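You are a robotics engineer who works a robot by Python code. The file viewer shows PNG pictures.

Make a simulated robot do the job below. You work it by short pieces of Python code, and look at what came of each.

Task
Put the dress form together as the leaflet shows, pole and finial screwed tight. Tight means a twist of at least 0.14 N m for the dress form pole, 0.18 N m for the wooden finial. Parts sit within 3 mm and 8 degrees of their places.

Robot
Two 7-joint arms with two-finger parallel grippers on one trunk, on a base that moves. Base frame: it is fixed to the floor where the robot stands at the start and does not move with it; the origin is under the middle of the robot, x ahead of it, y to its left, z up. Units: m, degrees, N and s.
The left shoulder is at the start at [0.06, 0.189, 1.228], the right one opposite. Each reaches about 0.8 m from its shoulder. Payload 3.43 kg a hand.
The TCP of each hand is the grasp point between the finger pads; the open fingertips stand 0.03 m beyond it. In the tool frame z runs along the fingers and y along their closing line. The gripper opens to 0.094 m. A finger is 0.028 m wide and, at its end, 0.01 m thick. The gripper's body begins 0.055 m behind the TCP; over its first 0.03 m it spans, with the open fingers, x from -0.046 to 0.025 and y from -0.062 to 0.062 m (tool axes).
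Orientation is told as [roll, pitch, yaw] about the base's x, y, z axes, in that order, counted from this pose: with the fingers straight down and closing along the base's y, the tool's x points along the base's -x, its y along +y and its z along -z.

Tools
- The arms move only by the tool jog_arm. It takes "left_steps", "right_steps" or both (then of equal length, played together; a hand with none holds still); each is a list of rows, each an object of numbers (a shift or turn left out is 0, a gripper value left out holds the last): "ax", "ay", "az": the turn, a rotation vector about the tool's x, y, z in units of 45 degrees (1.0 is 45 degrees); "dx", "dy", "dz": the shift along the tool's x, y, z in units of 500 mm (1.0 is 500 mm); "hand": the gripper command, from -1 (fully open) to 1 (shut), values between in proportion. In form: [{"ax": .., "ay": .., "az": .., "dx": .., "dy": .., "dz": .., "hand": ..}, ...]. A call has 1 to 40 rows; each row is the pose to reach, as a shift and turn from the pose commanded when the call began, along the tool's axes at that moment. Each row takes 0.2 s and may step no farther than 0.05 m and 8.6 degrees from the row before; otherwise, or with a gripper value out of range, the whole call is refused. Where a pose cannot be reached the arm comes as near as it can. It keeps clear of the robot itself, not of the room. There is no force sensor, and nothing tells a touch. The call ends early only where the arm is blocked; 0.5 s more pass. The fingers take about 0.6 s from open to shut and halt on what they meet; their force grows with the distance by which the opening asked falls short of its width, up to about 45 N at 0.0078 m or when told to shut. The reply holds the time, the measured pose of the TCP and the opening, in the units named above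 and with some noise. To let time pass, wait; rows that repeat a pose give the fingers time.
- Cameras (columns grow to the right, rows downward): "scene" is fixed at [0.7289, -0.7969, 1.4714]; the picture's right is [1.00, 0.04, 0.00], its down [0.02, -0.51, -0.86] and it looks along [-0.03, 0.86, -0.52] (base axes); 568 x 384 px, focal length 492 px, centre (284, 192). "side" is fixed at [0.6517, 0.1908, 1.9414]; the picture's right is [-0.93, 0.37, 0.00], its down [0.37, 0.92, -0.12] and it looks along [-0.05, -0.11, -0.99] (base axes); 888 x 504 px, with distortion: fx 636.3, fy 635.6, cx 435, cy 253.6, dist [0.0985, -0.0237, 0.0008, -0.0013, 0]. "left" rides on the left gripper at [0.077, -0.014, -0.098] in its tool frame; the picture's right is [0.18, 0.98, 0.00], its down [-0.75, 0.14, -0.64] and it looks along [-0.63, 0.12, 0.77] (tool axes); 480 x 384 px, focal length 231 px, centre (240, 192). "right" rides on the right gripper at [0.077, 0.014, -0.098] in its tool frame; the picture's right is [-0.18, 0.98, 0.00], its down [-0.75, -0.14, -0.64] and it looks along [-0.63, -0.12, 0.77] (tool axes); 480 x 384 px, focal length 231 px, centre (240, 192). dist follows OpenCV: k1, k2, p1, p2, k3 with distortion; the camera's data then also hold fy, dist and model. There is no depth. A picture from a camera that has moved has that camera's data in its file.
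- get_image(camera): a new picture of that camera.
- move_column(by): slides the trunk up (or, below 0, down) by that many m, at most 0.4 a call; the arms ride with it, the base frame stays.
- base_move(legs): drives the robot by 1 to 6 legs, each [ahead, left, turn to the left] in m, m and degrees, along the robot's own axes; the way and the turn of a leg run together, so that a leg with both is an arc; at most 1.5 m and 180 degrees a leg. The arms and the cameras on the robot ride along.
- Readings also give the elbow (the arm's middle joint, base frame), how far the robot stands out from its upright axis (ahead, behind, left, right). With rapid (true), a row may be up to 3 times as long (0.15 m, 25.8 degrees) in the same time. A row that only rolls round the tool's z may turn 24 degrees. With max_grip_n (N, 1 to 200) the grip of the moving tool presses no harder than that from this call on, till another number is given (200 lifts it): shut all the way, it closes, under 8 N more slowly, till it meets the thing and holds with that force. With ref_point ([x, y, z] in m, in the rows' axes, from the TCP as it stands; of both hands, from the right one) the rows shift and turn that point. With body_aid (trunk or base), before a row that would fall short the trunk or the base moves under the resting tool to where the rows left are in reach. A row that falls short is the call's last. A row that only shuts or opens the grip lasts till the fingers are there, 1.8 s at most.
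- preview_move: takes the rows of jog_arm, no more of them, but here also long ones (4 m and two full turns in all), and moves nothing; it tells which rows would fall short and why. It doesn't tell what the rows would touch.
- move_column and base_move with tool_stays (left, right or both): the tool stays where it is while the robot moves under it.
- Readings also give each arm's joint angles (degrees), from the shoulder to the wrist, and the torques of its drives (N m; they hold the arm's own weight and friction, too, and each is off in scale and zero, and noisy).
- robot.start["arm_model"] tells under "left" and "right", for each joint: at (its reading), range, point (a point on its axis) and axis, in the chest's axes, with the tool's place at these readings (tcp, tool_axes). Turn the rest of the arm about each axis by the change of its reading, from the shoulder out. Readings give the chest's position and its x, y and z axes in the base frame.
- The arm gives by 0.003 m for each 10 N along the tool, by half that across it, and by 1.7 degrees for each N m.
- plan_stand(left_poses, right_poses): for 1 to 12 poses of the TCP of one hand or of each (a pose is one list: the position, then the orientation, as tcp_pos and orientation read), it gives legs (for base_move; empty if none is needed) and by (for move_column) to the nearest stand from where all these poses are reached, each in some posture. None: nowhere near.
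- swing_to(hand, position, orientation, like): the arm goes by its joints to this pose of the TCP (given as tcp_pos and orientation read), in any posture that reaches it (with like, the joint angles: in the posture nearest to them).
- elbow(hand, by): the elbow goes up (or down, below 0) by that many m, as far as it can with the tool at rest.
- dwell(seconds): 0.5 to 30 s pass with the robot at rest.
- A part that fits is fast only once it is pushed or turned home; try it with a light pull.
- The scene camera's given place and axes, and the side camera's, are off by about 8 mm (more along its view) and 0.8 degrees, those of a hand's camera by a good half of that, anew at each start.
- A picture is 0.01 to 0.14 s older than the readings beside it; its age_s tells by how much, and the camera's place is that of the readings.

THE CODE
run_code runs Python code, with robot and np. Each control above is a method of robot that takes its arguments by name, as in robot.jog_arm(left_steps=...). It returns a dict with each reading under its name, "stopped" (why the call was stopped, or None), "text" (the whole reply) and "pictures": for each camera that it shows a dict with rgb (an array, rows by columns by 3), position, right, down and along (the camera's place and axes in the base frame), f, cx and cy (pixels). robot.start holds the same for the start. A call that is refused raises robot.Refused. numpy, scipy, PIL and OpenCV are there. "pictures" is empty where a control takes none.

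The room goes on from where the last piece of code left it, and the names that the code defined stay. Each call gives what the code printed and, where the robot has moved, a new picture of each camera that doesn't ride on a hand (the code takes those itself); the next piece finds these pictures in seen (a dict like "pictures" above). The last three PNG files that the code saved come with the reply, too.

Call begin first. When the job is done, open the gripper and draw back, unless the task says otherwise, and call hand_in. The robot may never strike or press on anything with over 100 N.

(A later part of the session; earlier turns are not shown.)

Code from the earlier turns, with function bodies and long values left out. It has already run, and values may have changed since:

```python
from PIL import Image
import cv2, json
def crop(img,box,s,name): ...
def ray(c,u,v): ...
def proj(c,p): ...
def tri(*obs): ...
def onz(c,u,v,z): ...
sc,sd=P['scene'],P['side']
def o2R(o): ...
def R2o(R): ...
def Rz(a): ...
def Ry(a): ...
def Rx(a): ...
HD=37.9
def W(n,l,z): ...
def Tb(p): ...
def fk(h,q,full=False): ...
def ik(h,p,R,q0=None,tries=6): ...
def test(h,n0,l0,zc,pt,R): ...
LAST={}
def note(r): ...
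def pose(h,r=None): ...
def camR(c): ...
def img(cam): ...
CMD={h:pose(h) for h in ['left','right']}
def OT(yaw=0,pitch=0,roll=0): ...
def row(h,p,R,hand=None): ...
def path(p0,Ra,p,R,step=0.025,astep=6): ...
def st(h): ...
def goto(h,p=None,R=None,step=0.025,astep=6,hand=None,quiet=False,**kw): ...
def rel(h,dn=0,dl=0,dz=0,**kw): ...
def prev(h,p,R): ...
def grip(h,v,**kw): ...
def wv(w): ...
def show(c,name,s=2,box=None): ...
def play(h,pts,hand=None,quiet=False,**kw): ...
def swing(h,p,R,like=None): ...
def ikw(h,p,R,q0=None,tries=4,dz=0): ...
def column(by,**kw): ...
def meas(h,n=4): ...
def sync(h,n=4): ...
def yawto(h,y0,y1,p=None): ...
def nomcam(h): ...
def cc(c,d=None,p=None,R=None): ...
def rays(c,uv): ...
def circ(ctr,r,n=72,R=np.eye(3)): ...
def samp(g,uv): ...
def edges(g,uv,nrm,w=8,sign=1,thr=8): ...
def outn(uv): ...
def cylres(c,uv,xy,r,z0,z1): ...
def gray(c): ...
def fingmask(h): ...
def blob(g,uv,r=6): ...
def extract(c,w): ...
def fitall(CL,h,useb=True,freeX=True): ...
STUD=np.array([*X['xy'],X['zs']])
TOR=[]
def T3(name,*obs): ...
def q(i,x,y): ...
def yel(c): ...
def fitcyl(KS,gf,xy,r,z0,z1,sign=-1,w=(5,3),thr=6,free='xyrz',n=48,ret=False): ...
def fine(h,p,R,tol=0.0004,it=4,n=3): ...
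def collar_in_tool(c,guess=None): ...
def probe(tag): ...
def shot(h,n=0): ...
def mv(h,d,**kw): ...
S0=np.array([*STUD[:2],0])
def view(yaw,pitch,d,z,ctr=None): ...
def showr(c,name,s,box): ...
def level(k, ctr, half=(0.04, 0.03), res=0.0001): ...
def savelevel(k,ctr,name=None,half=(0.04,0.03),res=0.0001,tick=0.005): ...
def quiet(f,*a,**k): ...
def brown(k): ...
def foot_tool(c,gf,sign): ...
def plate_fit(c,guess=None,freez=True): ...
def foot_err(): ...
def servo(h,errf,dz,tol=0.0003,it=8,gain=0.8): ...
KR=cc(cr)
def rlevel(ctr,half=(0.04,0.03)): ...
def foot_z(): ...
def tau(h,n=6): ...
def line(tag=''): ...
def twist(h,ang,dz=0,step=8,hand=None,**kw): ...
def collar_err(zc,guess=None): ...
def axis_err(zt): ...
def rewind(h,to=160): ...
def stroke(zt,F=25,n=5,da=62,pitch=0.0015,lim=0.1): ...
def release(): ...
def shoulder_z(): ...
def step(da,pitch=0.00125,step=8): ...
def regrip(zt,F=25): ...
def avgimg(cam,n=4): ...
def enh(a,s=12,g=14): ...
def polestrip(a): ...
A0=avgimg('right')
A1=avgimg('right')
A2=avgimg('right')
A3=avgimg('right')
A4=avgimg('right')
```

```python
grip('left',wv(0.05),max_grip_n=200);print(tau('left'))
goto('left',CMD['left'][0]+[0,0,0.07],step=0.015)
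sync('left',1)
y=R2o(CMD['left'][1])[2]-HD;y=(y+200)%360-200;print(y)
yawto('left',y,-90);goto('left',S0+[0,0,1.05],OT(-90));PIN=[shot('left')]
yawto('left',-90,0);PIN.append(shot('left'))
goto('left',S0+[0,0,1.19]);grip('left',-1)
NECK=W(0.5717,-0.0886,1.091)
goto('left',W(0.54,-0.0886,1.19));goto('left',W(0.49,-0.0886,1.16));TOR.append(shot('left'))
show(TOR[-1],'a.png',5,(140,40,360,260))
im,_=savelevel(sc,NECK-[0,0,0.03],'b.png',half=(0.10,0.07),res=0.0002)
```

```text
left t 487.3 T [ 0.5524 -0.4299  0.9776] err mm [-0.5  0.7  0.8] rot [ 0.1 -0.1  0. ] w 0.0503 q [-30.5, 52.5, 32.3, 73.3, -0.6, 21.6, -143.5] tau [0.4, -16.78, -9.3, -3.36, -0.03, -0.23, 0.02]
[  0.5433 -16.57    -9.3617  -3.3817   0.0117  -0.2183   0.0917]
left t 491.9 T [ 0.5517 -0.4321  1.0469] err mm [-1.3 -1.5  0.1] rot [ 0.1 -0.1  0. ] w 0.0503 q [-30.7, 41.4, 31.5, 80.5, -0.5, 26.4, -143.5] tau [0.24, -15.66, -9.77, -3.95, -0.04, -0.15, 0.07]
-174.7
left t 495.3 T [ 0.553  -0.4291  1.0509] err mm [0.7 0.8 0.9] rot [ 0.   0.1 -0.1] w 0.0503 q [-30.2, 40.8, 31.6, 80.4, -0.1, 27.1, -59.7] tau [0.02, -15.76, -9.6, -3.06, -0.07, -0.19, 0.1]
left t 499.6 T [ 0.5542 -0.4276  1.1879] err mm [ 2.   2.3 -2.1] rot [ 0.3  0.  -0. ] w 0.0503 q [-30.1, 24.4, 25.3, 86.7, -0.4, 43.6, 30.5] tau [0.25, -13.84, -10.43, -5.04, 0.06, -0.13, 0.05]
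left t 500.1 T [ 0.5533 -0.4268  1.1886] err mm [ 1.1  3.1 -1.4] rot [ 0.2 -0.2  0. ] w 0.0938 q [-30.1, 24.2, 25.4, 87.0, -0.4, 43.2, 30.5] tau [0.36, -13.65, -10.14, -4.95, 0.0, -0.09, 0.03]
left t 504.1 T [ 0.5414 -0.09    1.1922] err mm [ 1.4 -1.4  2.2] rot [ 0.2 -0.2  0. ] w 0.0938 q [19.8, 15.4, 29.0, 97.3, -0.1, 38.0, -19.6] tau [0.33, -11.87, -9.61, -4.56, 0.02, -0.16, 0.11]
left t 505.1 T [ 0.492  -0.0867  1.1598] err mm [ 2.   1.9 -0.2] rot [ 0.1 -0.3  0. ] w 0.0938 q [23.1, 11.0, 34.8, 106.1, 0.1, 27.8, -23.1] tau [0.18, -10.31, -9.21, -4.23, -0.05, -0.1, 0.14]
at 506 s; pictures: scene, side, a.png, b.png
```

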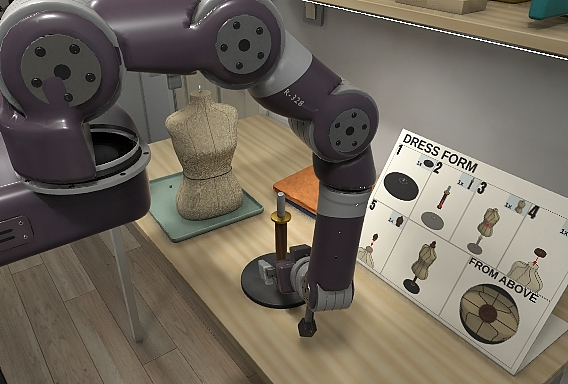

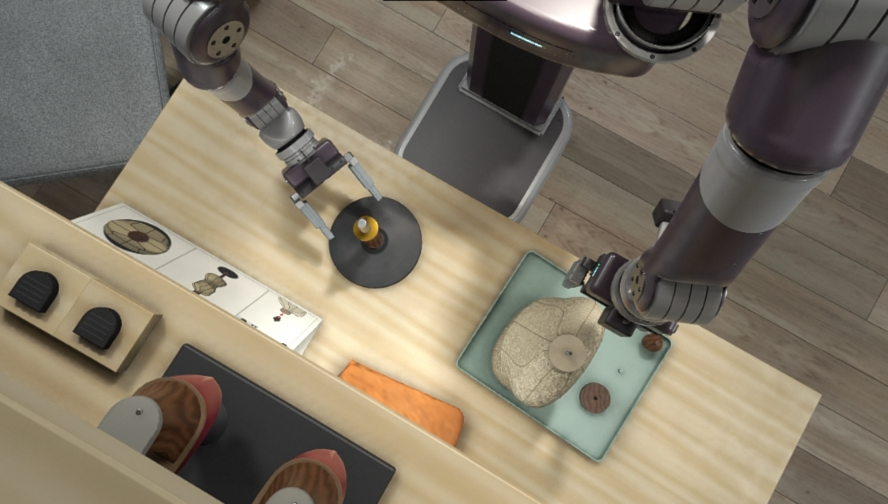

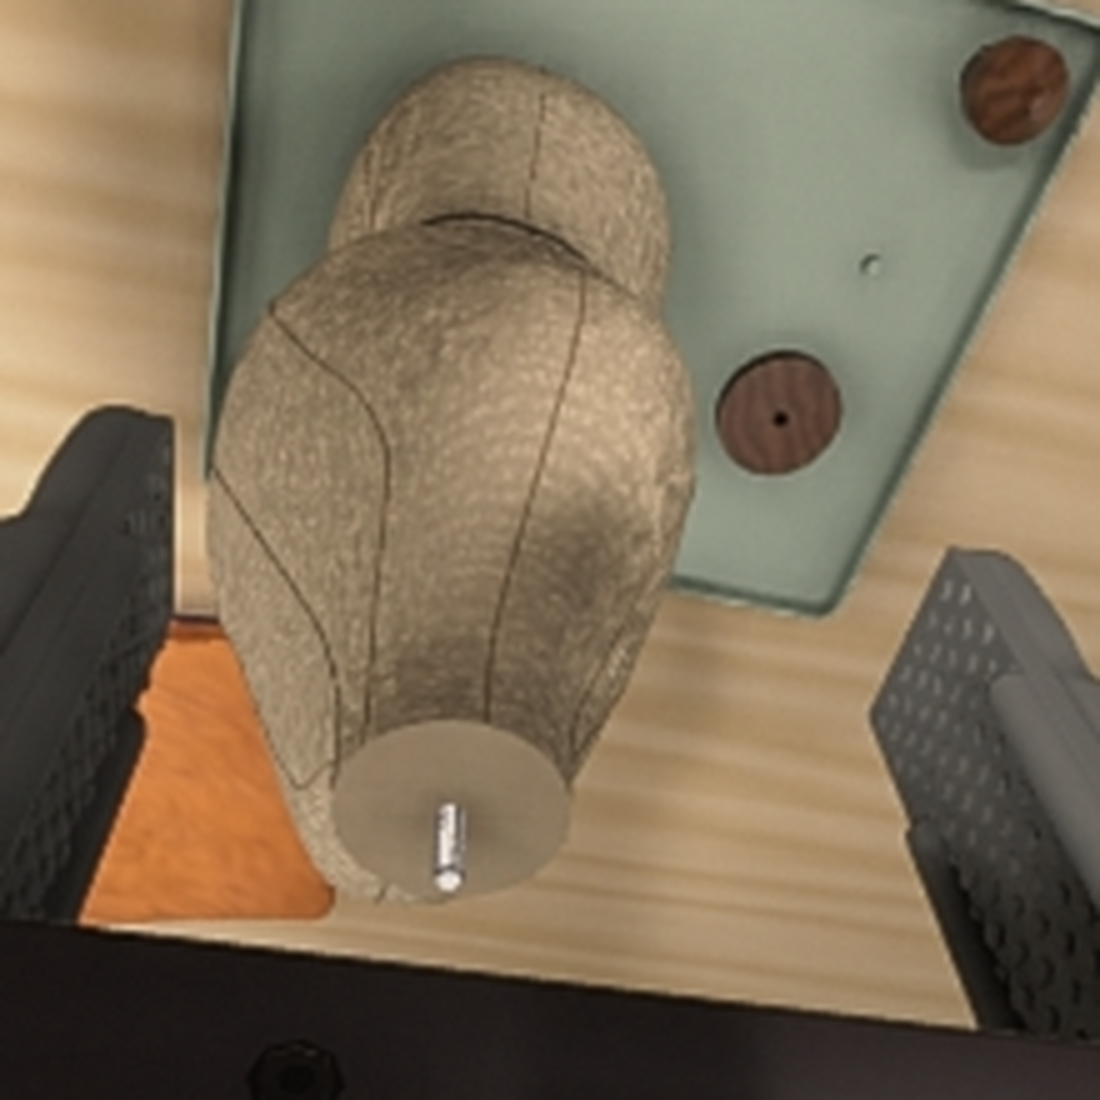

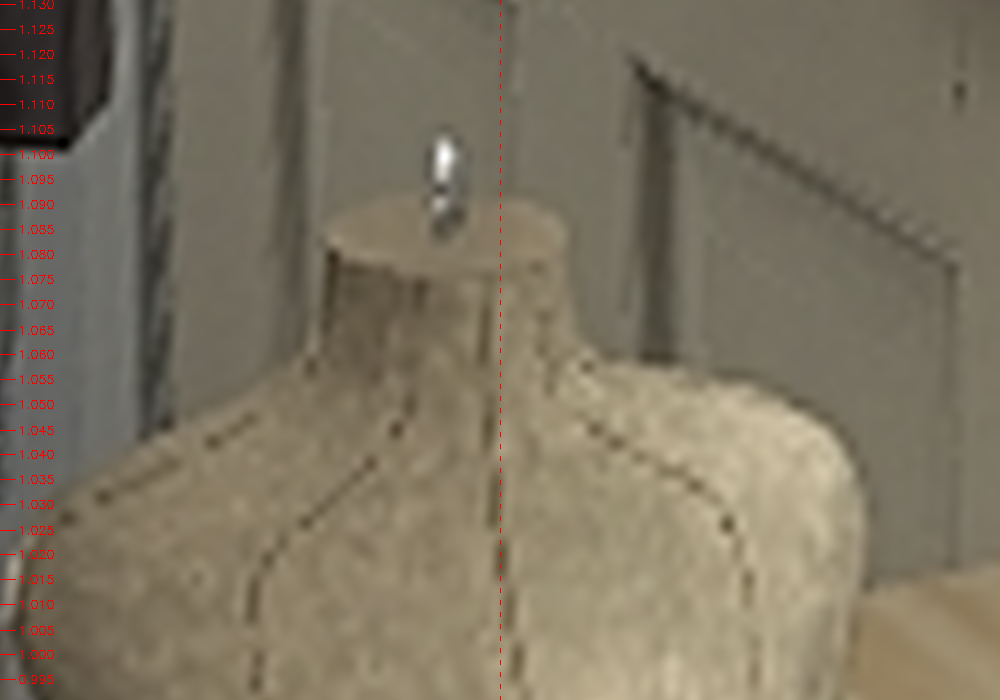

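```python
K5=cc(TOR[-1])
NS=T3('neckstud',q(0,486,297),q(1,1511.5,257),(K5,140+449/5,40+881/5))
T3('neck',q(0,485.5,277),q(1,1507,238),(K5,140+451/5,40+808/5))
a=onz(K5,140+582/5,40+285/5,1.04);b=onz(K5,140+490/5,40+700/5,1.068);print('seam',Tb(a),Tb(b))
a=Tb(onz(sd,440+622/4,230+290/4,1.03));b=Tb(onz(sd,440+335/4,230+685/4,1.03));print(a,b,np.degrees(np.arctan2(*(b-a)[1::-1])))
goto('left',W(0.56,-0.0886,1.17))
column(0.085,tool_stays='both')
print(LAST['r']['trunk travel left (down, up)'])
for pt in [(0.5717,-0.0886,1.10),(0.5717,-0.0886,1.16),(0.50,-0.2,1.32),(0.552,-0.43,1.32),(0.552,-0.43,1.33),(0.552,-0.43,1.34)]:
    print(pt,ikw('left',W(*pt),OT(-60),LAST['r']['left_joint angles'],2))
```

```text
neckstud [ 0.5716 -0.0885  1.1093] [0.0005, 0.0007, 0.0009]
neck [ 0.572  -0.0887  1.089 ] [0.0007, 0.0006, 0.0009]
seam [ 0.4827 -0.0794  1.04  ] [ 0.5586 -0.0829  1.068 ]
[ 0.4792 -0.0745  1.03  ] [ 0.6506 -0.0951  1.03  ] -6.833376118123442
left t 506.8 T [ 0.5605 -0.0877  1.1719] err mm [0.5 0.9 1.9] rot [ 0.1 -0.1  0. ] w 0.0938 q [19.2, 20.6, 29.1, 93.0, -0.1, 37.0, -19.0] tau [0.68, -13.64, -9.51, -3.85, 0.1, -0.28, 0.0]
chest [0.3514, -0.2383, 1.4107]
left t 508.5 T [ 0.5599 -0.0857  1.1699] err mm [-0.1  2.9 -0.1] rot [ 0.1 -0.2  0. ] w 0.0938 q [19.4, 32.8, 24.3, 96.1, -0.1, 26.5, -19.2] tau [0.6, -14.81, -9.33, -3.45, 0.01, -0.18, 0.06]
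right t 508.5 T [ 0.5305 -0.4947  0.8749] err mm [ 2.2  1.  -0.1] rot [ 0.1 -0.1  0.3] w 0.0943 q [14.3, 104.5, 26.6, 48.2, -84.8, -62.1, 0.6] tau [-0.11, -12.3, -4.51, -0.49, 0.11, -0.97, -0.08]
[-0.99, 0.0]
(0.5717, -0.0886, 1.1) (0.0, array([ 18.4,  44.2,  26.6,  87.9,   0. ,  21.3, -78.3]))
(0.5717, -0.0886, 1.16) (0.0, array([ 18.4,  34.1,  27.4,  90.5,   0. ,  27.9, -78.3]))
(0.5, -0.2, 1.32) (0.0, array([  2.9,   2.1,  21.9, 113.4,  -0. ,  42.6, -62.8]))
(0.552, -0.43, 1.32) (0.0, array([-30.6,  20. ,  20.3,  86.3,  -0. ,  53.3, -29.3]))
(0.552, -0.43, 1.33) (0.0, array([-30.6,  19.7,  19. ,  86.4,  -0. ,  54.8, -29.3]))
(0.552, -0.43, 1.34) (0.0, array([-30.6,  24.8,   7.1,  93.1,  -0. ,  55. , -29.3]))
at 509 s; pictures: scene, side
```

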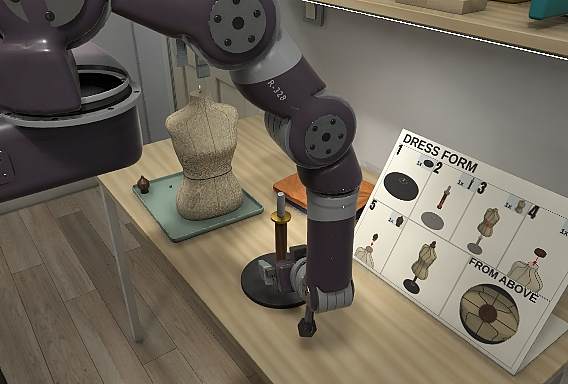

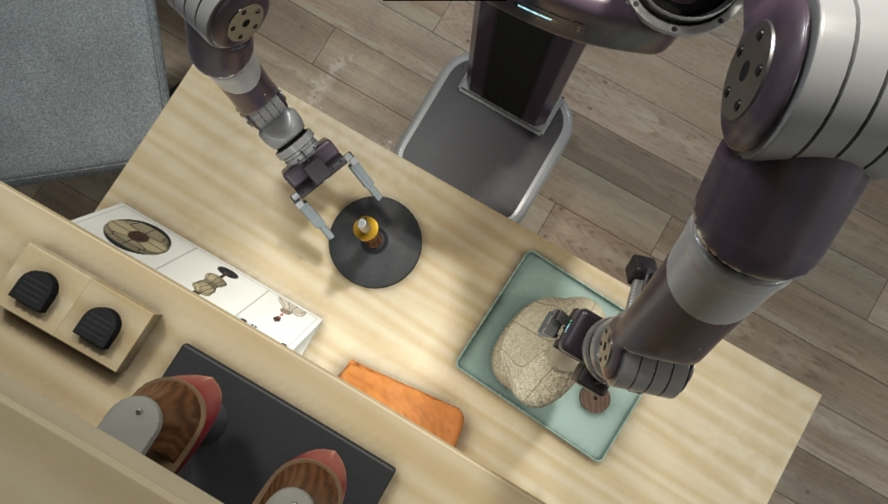

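```python
sync('right',1)
goto('right',*view(75,70,0.17,0.95))
goto('left',W(0.53,-0.0886,1.20))
r=note(robot.base_move(legs=[[0.04,-0.025,0]]));print(r['text'])
sync('left',2);sync('right',1)
for yaw in (40,50,70,90,110):
    print(yaw,ikw('right',*view(yaw,85,0.13,0.93),LAST['r']['right_joint angles'],2))
for yaw in (60,75,90):
    print('waist',yaw,ikw('right',*view(yaw,90,0.02,1.07),LAST['r']['right_joint angles'],2))
for pt in [(0.552,-0.43,1.32),(0.552,-0.43,1.35),(0.594,0.045,0.81),(0.463,0.079,0.83)]:
    print(pt,ikw('left',W(*pt),OT(-60),LAST['r']['left_joint angles'],2))
```

```text
right t 511.8 T [ 0.5067 -0.5934  0.9493] err mm [-1.5  0.7 -0.7] rot [ 0.2  0.3 -0.2] w 0.0943 q [34.8, 94.3, 26.2, 56.4, -110.8, -71.2, 3.3] tau [0.05, -13.13, -4.91, -0.48, 0.14, -1.13, -0.05]
left t 513.4 T [ 0.5288 -0.0867  1.202 ] err mm [-1.2  1.9  2. ] rot [ 0.2 -0.2  0. ] w 0.0938 q [21.0, 24.3, 25.1, 103.8, -0.1, 26.5, -20.8] tau [0.29, -12.41, -9.26, -3.99, -0.02, -0.08, 0.14]
t: 514.9
left_tcp_pos: [0.5199, 0.261, 1.2011]
left_orientation: [0.2, -0.1, 38.0]
left_grip_width: 0.0938
left_joint angles: [20.9, 24.3, 25.1, 103.8, -0.1, 26.5, -20.7]
left_joint torques: [0.86, -13.18, -8.87, -3.59, 0.05, -0.18, 0.06]
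left_elbow: [0.4392, 0.1255, 1.6315]
right_tcp_pos: [0.8151, -0.1511, 0.9473]
right_orientation: [0.8, -70.1, 112.1]
right_grip_width: 0.0943
right_joint angles: [34.6, 94.3, 26.3, 56.4, -110.6, -71.1, 3.0]
right_joint torques: [0.33, -12.96, -4.86, -0.29, 0.02, -1.09, -0.01]
right_elbow: [0.8369, -0.3327, 1.2887]
trunk travel left (down, up): [-0.984, 0.006]
robot x, y, heading: [0.3951, -0.2307, 38.0]
stands out: [0.455, 0.254, 0.379, 0.431]
chest position: [0.4031, -0.2342, 1.4111]
chest axes: [[0.7893, 0.614, -0.0041], [-0.614, 0.7893, 0.0015], [0.0042, 0.0014, 1.0]]
40 (0.0, array([  20.1,  112.4,   40.2,   59.9,  -61.7, -101.2,  -28.4]))
50 (0.0, array([ 31.1, 109.9,  35.6,  59.5, -79.9, -89.2, -24.7]))
70 (0.0, array([  30.6,  110. ,   25.4,   50.3, -100.1,  -84. ,   -5.6]))
90 (0.0, array([  24. ,  126.5,    4.2,   28.1, -114.2,  -93.7,   19.3]))
110 (47.5, array([  16.4,  135.3,  -12.3,   19.6, -122.5, -101.9,   30.9]))
waist 60 (0.0, array([  1.4,  76.9,  44.3,  78.8, -62.9, -99.5, -17.8]))
waist 75 (0.0, array([  5.9,  78.4,  38.1,  73.9, -81.1, -91.6, -10.3]))
waist 90 (0.0, array([  6.2,  81.7,  31.7,  66.1, -96.2, -90. ,   0.5]))
(0.552, -0.43, 1.32) (0.0, array([-30.1,  11.3,  23.2,  97.2,  -0. ,  48.3, -29.9]))
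(0.552, -0.43, 1.35) (0.0, array([-30.1,  10. ,  19.9,  96.8,  -0. ,  53.3, -29.9]))
(0.594, 0.045, 0.81) (15.9, array([ 38.1, 130.8, -12.3,  19.6,   0. ,  40.5, -98.1]))
(0.463, 0.079, 0.83) (0.0, array([  53.8,  100.3,   16.1,   45.9,    0.1,   17.6, -113.9]))
at 517 s; pictures: scene, side
```

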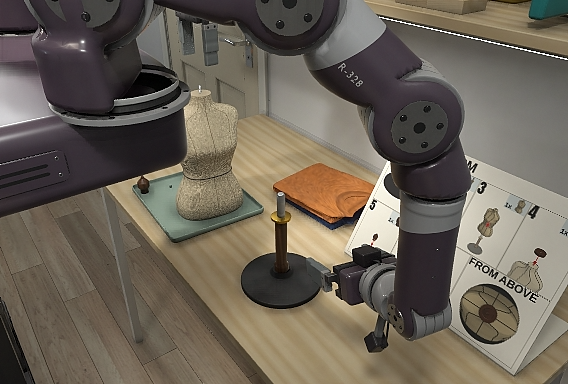

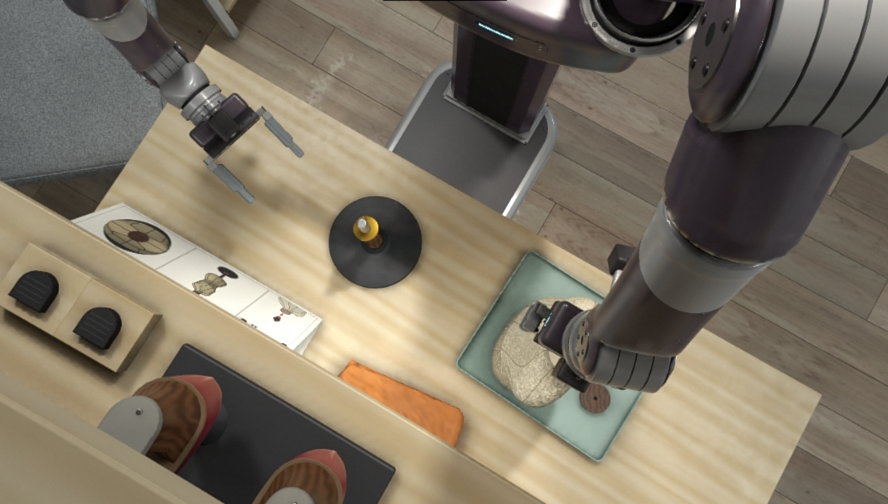

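```python
NXY=W(0.5717,-0.0886,0)
goto('left',NXY+[0,0,1.16],OT(-7))
c=shot('left');k=cc(c);print(proj(k,[NS,NECK-[0,0,0.001]]))
show(c,'a.png',8,(190,90,300,200))
goto('left',NXY+[0,0,1.115],step=0.01)
c2=shot('left');k2=cc(c2);print(proj(k2,[NS,NECK-[0,0,0.001]]))
show(c2,'b.png',6,(170,90,330,240))
```

```text
left t 518.9 T [ 0.575  -0.0879  1.1563] err mm [ 3.3  0.7 -3.7] rot [ 0.2 -0.1  0.1] w 0.0938 q [23.9, 32.5, 26.6, 97.9, -0.1, 22.9, -30.7] tau [0.29, -14.25, -9.48, -3.27, 0.03, -0.17, 0.04]
[[248.7135 139.5097]
 [247.8804 127.8045]]
left t 521.5 T [ 0.5743 -0.0896  1.1129] err mm [ 2.6 -1.  -2.1] rot [-0.  0. -0.] w 0.0938 q [23.8, 38.6, 28.7, 94.5, -0.2, 18.0, -30.6] tau [0.31, -15.3, -8.39, -2.65, 0.02, -0.28, 0.11]
[[254.1808 175.3693]
 [252.5982 157.0716]]
at 522 s; pictures: scene, side, a.png, b.png
```

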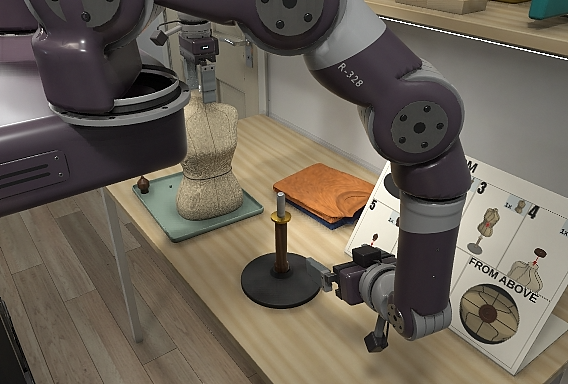

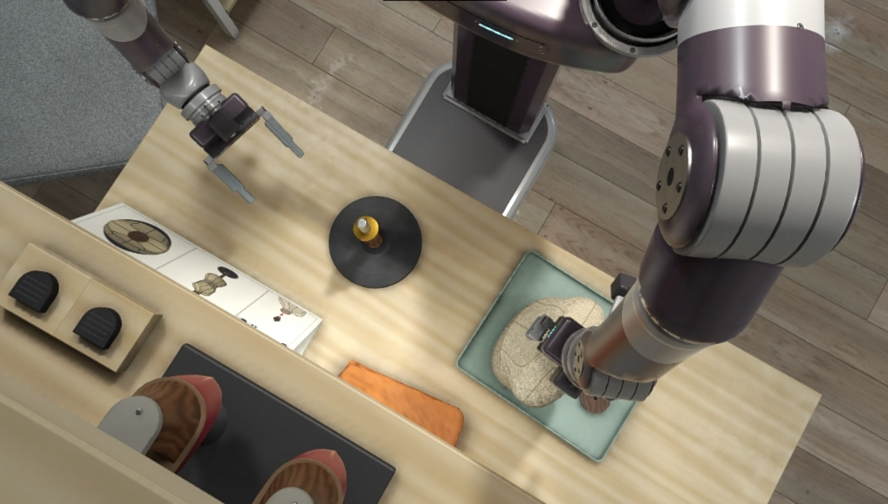

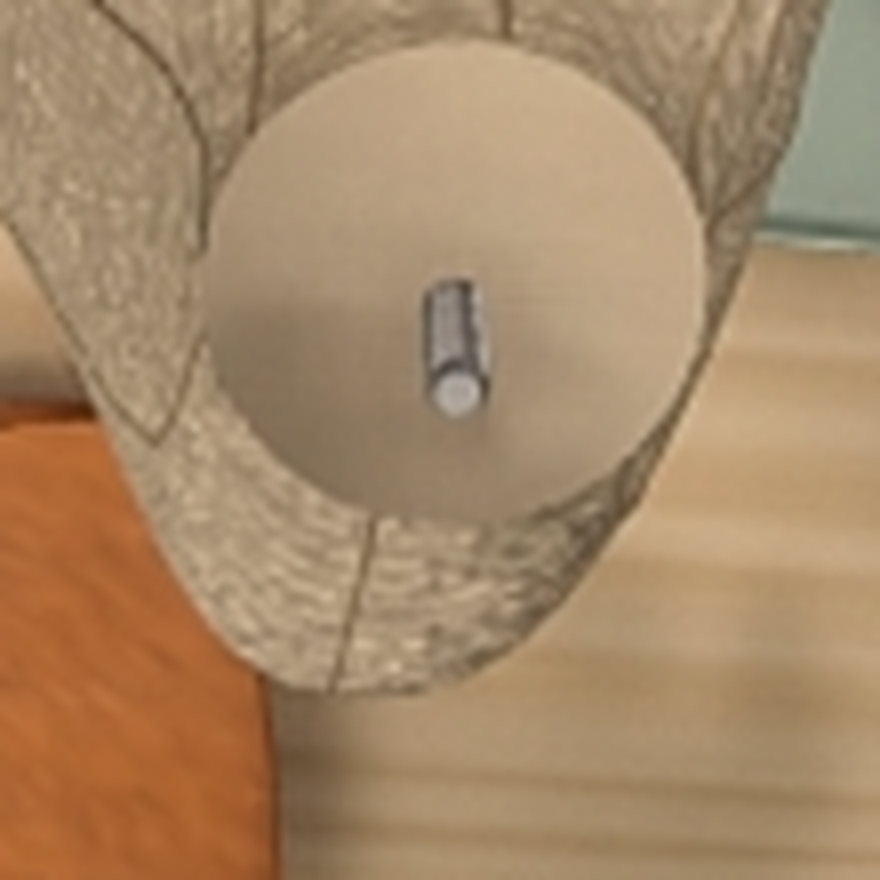

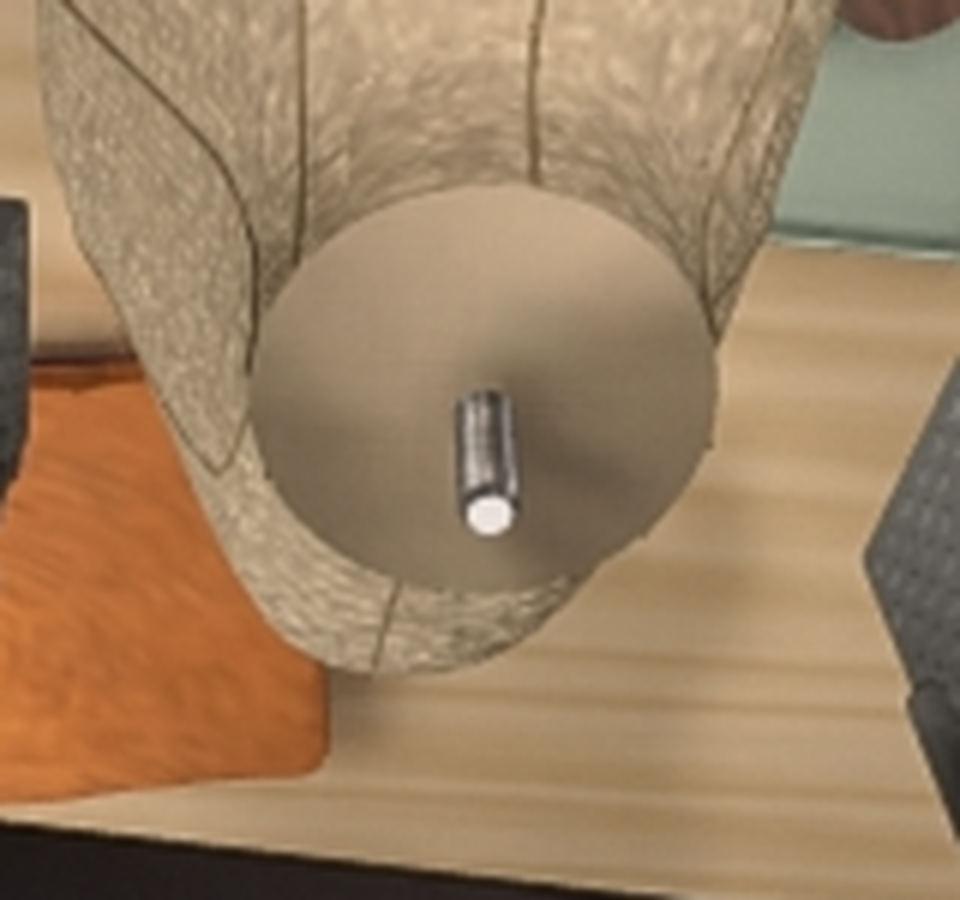

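```python
def stud_err(zs,zt,guess):
    c=shot('left');k=cc(c);uv0=proj(k,[*guess[:2],zs])[0]
    g=c['rgb'].astype(float).min(2);uv=blob(g,uv0+[0,1],7);p=onz(k,*uv,zs);LAST['uv']=uv;LAST['studp']=p
    return np.r_[c['p'][:2]-p[:2],c['p'][2]-zt],c
e,c=servo('left',lambda:stud_err(1.1093,1.099,NXY),0,0.0005,7);print(LAST['uv'])
cpre=c;TAUF=tau('left');print(TAUF)
grip('left',wv(0.06),quiet=True)
grip('left',1,max_grip_n=15)
grip('left',1,max_grip_n=200)
e,c1=stud_err(1.1093,1.099,NXY);print(Tb(e)*1000,LAST['uv'])
Image.fromarray(np.hstack([c['rgb'][60:280,150:370] for c in (cpre,c1)])).resize((440*4,880),Image.LANCZOS).save('a.png')
```

```text
[ 2.73  0.07 14.05] [ 0.02  0.04 30.93]
[-0.22 -0.36  4.  ] [ 0.08  0.01 30.98]
[0.33 0.03 0.08] [ 0.11 -0.   30.94]
[252.1429 196.0952]
[  0.655  -14.855   -8.81    -2.9583   0.0267  -0.175    0.0683]
left t 529.5 T [ 0.5711 -0.0898  1.0988] err mm [ 1.4 -1.5 -1.8] rot [ 0.2 -0.1 -0.2] w 0.0502 q [23.9, 40.3, 29.5, 93.8, -0.4, 16.2, -30.8] tau [0.55, -14.8, -9.36, -2.75, 0.15, -0.05, 0.06]
left t 530.1 T [ 0.5715 -0.0903  1.0987] err mm [ 1.9 -2.  -1.9] rot [ 0.1 -0.  -0.1] w 0.0498 q [23.9, 40.4, 29.5, 93.6, -0.4, 16.4, -30.7] tau [0.15, -15.21, -9.11, -2.93, 0.42, -0.29, -0.18]
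[0.2277 0.0585 0.1339] [252.0854 196.1585]
at 531 s; pictures: scene, side, a.png
```

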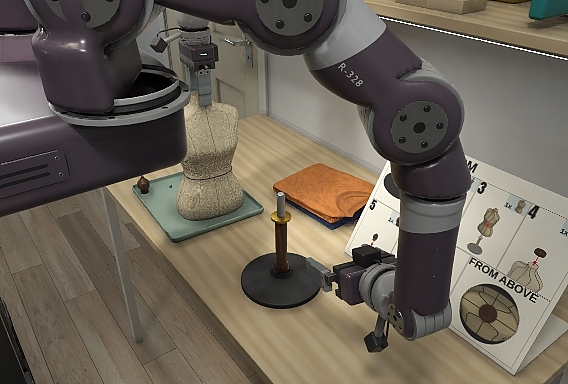

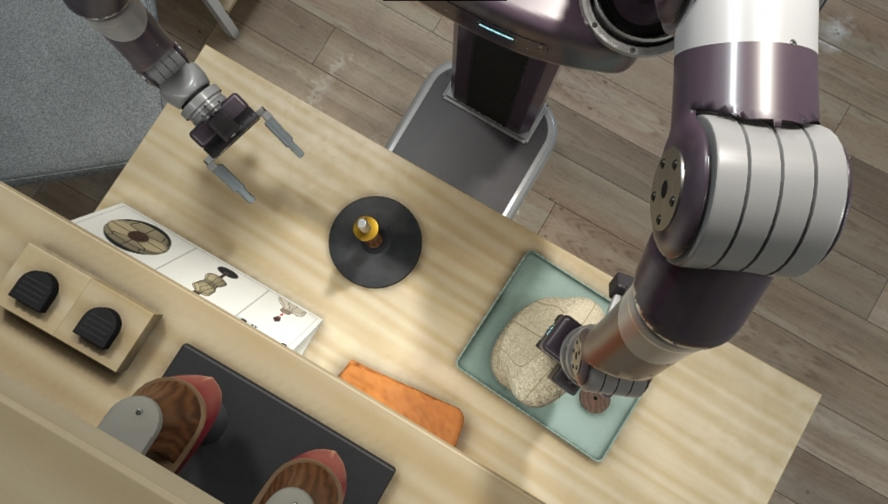

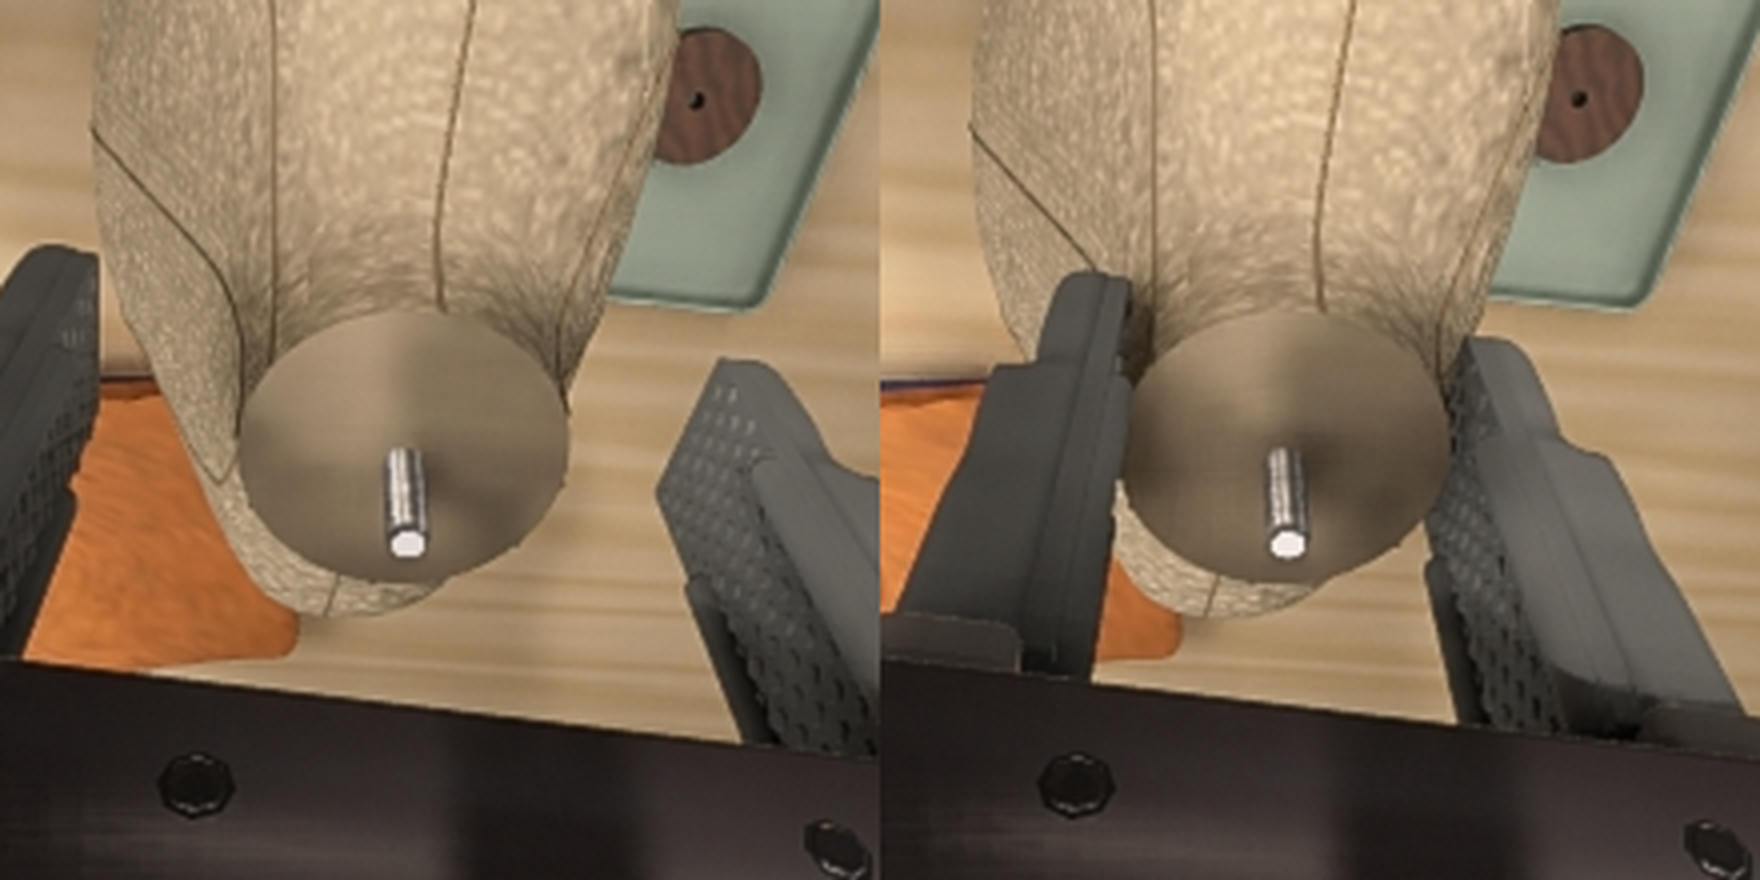

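```python
def studuv():
    c=img('left');return blob(c['rgb'].astype(float).min(2),[252,195],9),c
rel('left',dz=0.016,step=0.003)
print(studuv()[0],tau('left'),LAST['r']['left_grip_width'])
robot.dwell(seconds=5)
uv,c=studuv();print(uv,tau('left'),LAST['r']['left_grip_width'])
show(c,'a.png',4,(150,60,370,280))
```

```text
left t 532.1 T [ 0.5725 -0.0894  1.1133] err mm [ 2.8 -1.1 -3.3] rot [ 0.1 -0.  -0.2] w 0.0498 q [23.9, 38.2, 28.9, 94.9, -0.3, 18.0, -30.9] tau [0.48, -16.12, -10.26, -3.44, 0.09, -0.15, 0.02]
[252.1429 196.0952] [  0.51   -16.0617  -9.9383  -3.5517   0.0183  -0.14     0.0517] 0.0498
[252.1829 196.1585] [  0.5367 -16.0117 -10.0633  -3.48     0.0683  -0.1367   0.0483] 0.0498
at 543 s; pictures: scene, side, a.png
```

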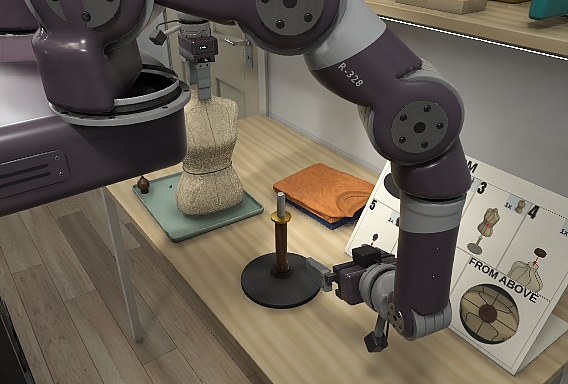

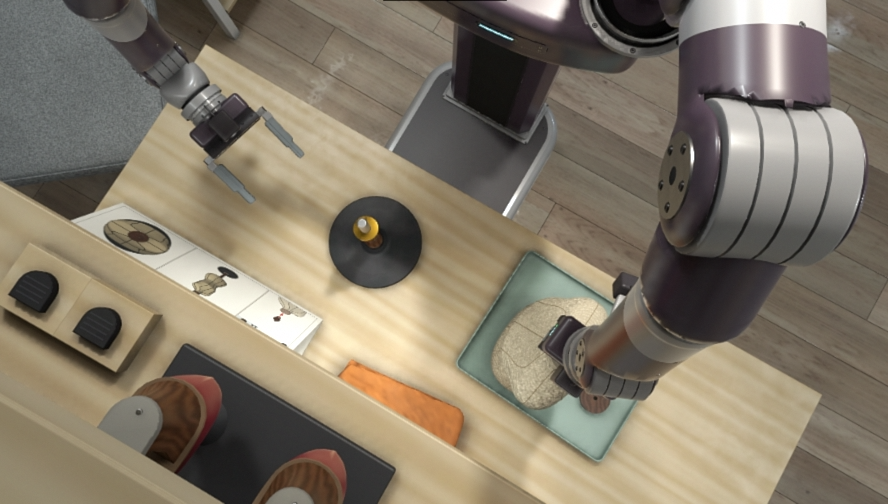

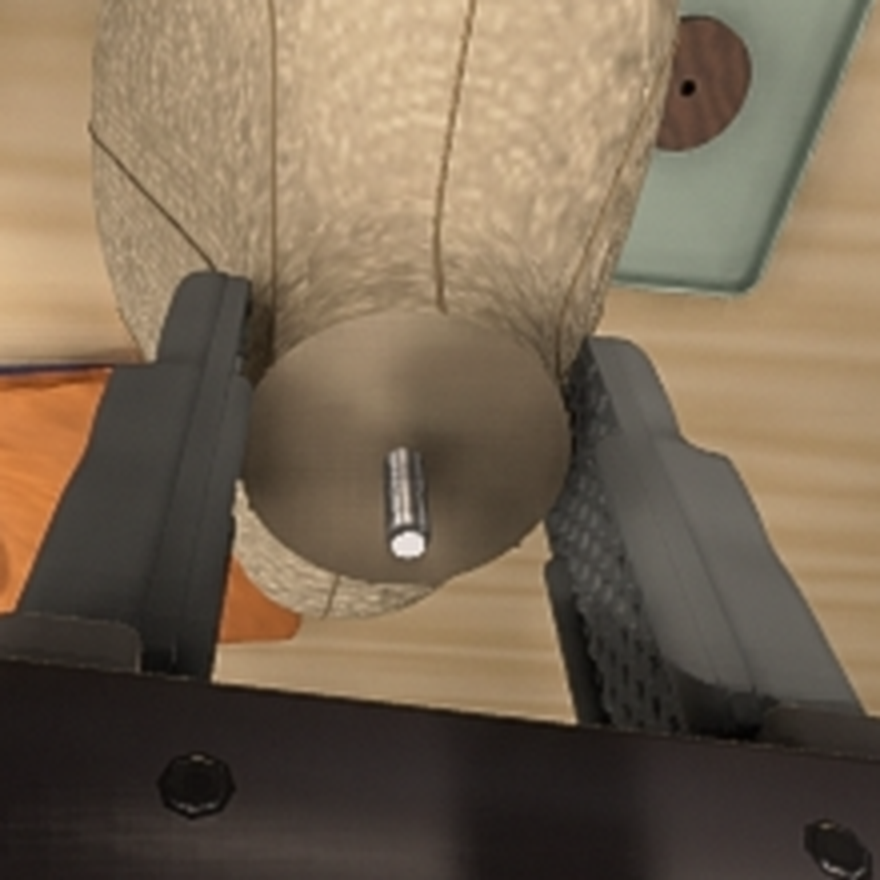

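```python
goto('right',*view(85,85,0.135,0.93))
goto('left',W(0.565,-0.0886,1.19),step=0.012)
goto('left',W(0.552,-0.16,1.33),OT(-45),step=0.012,astep=3)
goto('left',W(0.552,-0.29,1.335),OT(-97),step=0.012,astep=3)
print(studuv()[0])
c=shot('right');showr(c,'a.png',4,(60,0,420,260))
```

```text
STOPPED stopped in row 4 (right hand): the arm was blocked (arm near the robot's body); the commanded pose is now the measured one
t: 544.9
left_tcp_pos: [0.5068, 0.2811, 1.1133]
left_orientation: [0.1, 0.0, 30.7]
left_grip_width: 0.0498
left_joint angles: [23.9, 39.4, 29.2, 94.1, -0.3, 17.2, -30.8]
left_joint torques: [0.63, -16.66, -9.73, -3.05, 0.0, -0.1, 0.06]
left_elbow: [0.4484, 0.1794, 1.5701]
right_tcp_pos: [0.7826, -0.123, 0.9346]
right_orientation: [2.5, -80.8, 118.0]
right_grip_width: 0.0943
right_joint angles: [29.1, 113.3, 17.8, 37.8, -113.0, -85.2, 10.6]
right_joint torques: [-0.08, -12.56, -4.72, -0.99, 0.25, -1.12, -0.01]
right_elbow: [0.7974, -0.3114, 1.2255]
right joints allow a turn about the tool's z of: [140.0, -190.0]
trunk travel left (down, up): [-0.992, -0.002]
robot x, y, heading: [0.3949, -0.2308, 38.0]
stands out: [0.456, 0.254, 0.392, 0.394]
chest position: [0.3986, -0.2355, 1.4197]
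chest axes: [[0.7892, 0.6141, -0.002], [-0.6141, 0.7892, 0.0], [0.0016, 0.0012, 1.0]]
stopped in row 4 (right hand): the arm was blocked (arm near the robot's body); the commanded pose is now the measured one
Traceback (most recent call last):
  File "code44", line 2, in <module>
    goto('right',*view(85,85,0.135,0.93))
    ~~~~^^^^^^^^^^^^^^^^^^^^^^^^^^^^^^^^^
  File "code8", line 34, in goto
    return play(h,path(p0,Ra,p,R,step,astep),hand,quiet,**kw)
  File "code11", line 8, in play
    print('STOPPED',r['stopped']);print(r['text']);CMD[h]=pose(h);raise RuntimeError('stopped')
                                                                  ^^^^^^^^^^^^^^^^^^^^^^^^^^^^^
RuntimeError: stopped
at 545 s; pictures: scene, side
```

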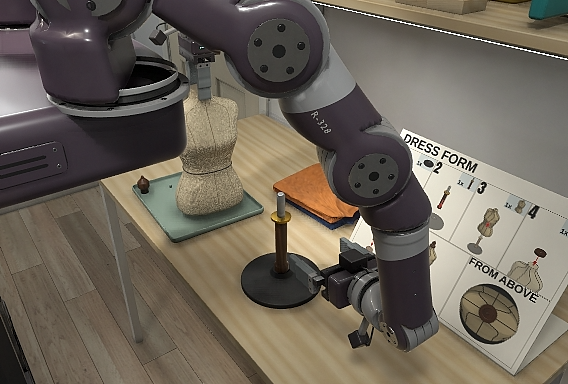

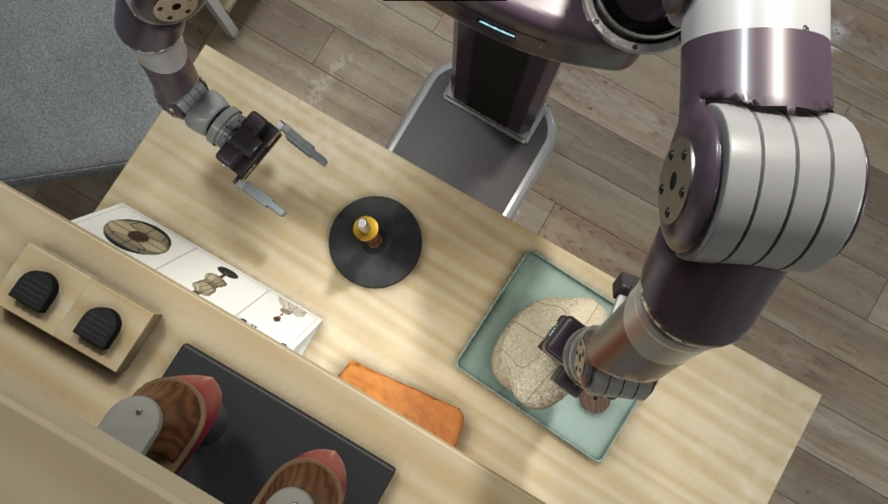

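```python
print(ikw('right',*view(85,85,0.135,0.99),LAST['r']['right_joint angles'],1))
goto('right',*view(85,85,0.135,0.99))
sync('left',1)
goto('left',W(0.565,-0.0886,1.19),OT(-7),step=0.012)
goto('left',W(0.552,-0.16,1.33),OT(-45),step=0.012,astep=3)
goto('left',W(0.552,-0.29,1.335),OT(-97),step=0.012,astep=3)
print(studuv()[0])
c=shot('right');showr(c,'a.png',4,(60,0,420,260))
```

```text
(0.0, array([  26.7,  100.6,   23. ,   50.8, -112.1,  -87.1,    5.1]))
right t 546.6 T [ 0.5419 -0.5662  0.99  ] err mm [ 1.4 -1.8  0. ] rot [ 0.1 -0.  -0.5] w 0.0943 q [27.1, 99.7, 25.2, 49.2, -112.2, -87.3, 5.3] tau [-0.35, -12.66, -5.39, -1.03, 0.25, -1.14, -0.06]
left t 550.0 T [ 0.5637 -0.0895  1.191 ] err mm [-1.3 -0.9  1. ] rot [ 0.1 -0.  -0.2] w 0.0498 q [24.4, 27.2, 26.3, 101.3, -0.2, 25.1, -31.4] tau [0.66, -14.32, -10.53, -4.51, -0.06, -0.12, 0.1]
left t 553.4 T [ 0.552  -0.1615  1.3298] err mm [-0.  -1.5 -0.2] rot [0.1 0.2 0.1] w 0.0498 q [13.9, 7.0, 18.2, 110.5, -0.1, 44.3, -58.8] tau [0.27, -11.09, -9.7, -5.65, 0.0, -0.11, 0.09]
left t 557.5 T [ 0.5508 -0.291   1.3354] err mm [-1.2 -1.   0.4] rot [0.  0.1 0.1] w 0.0498 q [-8.7, 5.3, 18.5, 111.6, 0.0, 44.6, -88.2] tau [0.84, -10.98, -9.71, -5.36, 0.0, -0.16, 0.13]
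[253.1054 194.8976]
at 558 s; pictures: scene, side, a.png
```

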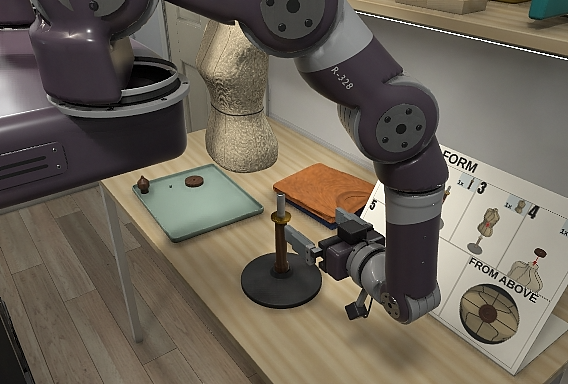

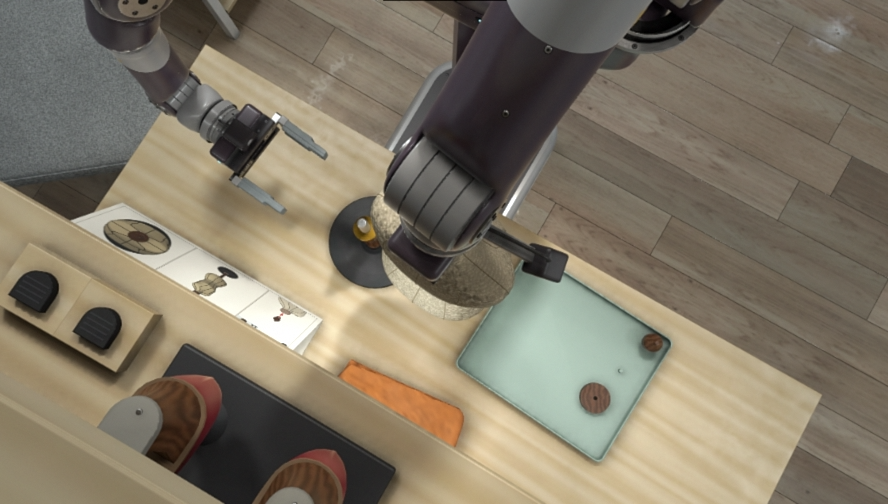

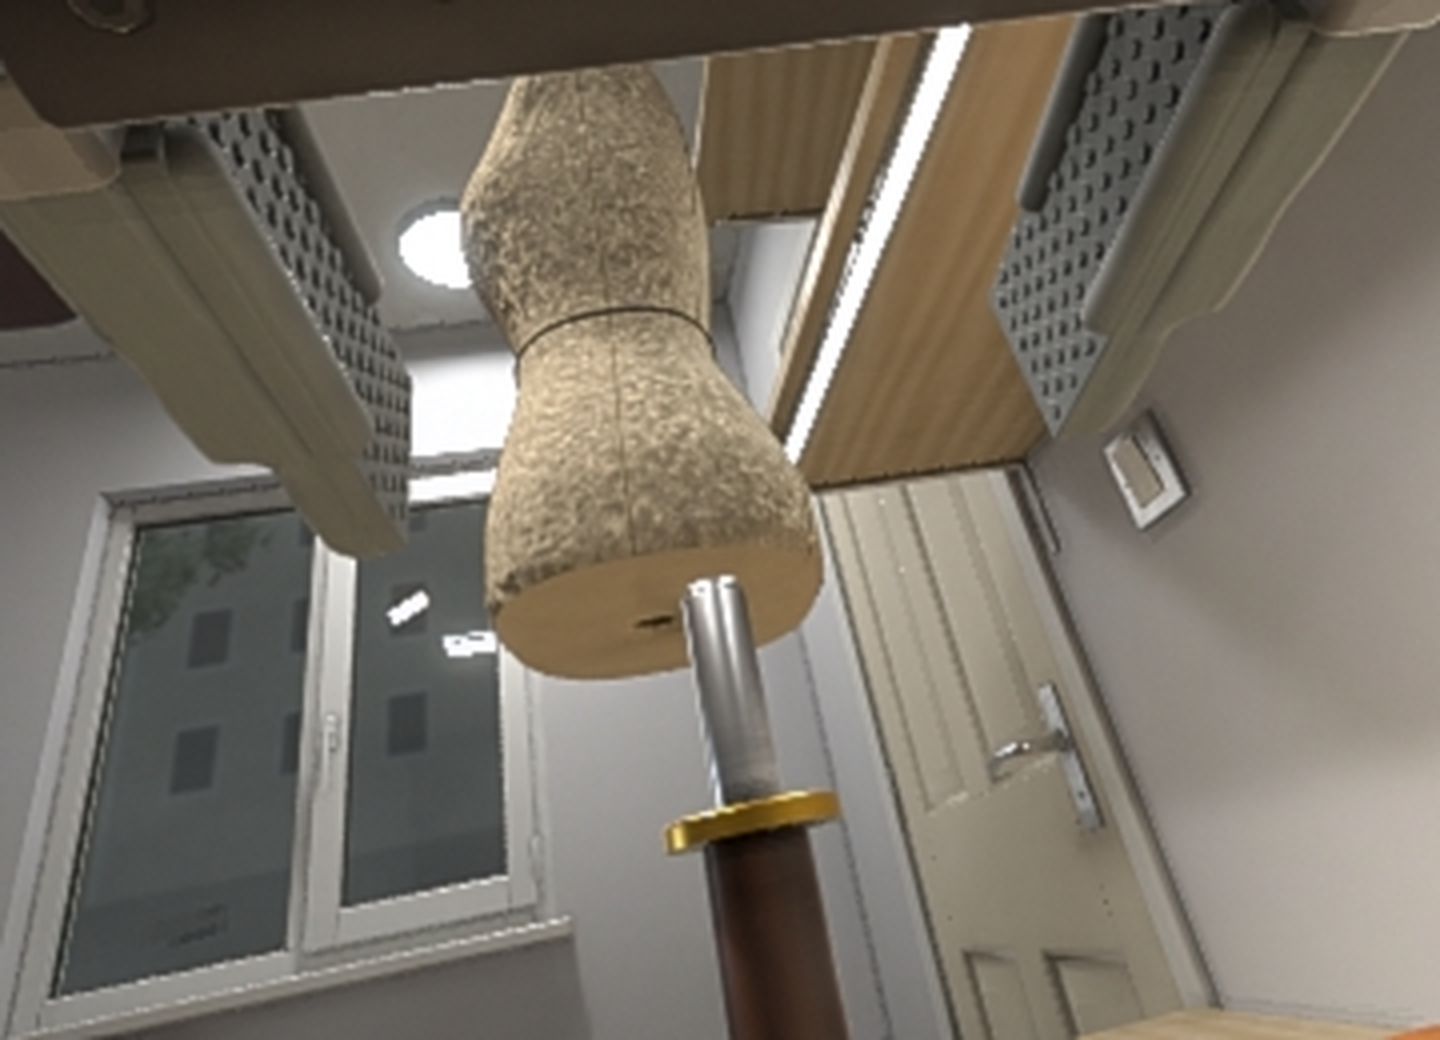

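```python
goto('left',S0+[0,0,1.322],step=0.01)
PT=np.array([*STUD[:2],0.993])
V1=shot('right');cl=shot('left')
im1,rt1=savelevel(cc(V1),PT,None,half=(0.04,0.035))
goto('right',*view(50,85,0.135,1.0))
V2=shot('right')
im2,rt2=savelevel(cc(V2),PT,None,half=(0.04,0.035))
Image.fromarray(np.hstack([im1,im2])).save('a.png');print(Tb(rt1),Tb(rt2))
show(cl,'b.png',4,(150,60,370,280))
```

```text
left t 562.0 T [ 0.5518 -0.4289  1.3247] err mm [-0.4  1.   2.7] rot [0.  0.1 0.1] w 0.0498 q [-30.2, 14.2, 17.4, 101.9, 0.0, 46.4, -66.7] tau [0.89, -13.37, -10.52, -5.81, 0.0, -0.07, 0.1]
right t 565.3 T [ 0.4659 -0.5328  1.0006] err mm [0.4 0.6 0.6] rot [-0.  -0.  -0.2] w 0.0943 q [33.2, 91.3, 50.0, 68.7, -81.5, -89.1, -29.9] tau [0.12, -8.42, -0.9, 2.08, -0.56, -1.08, -0.03]
[ 0.9892 -0.1465  0.    ] [ 0.7249 -0.6888  0.    ]
at 566 s; pictures: scene, side, a.png, b.png
```

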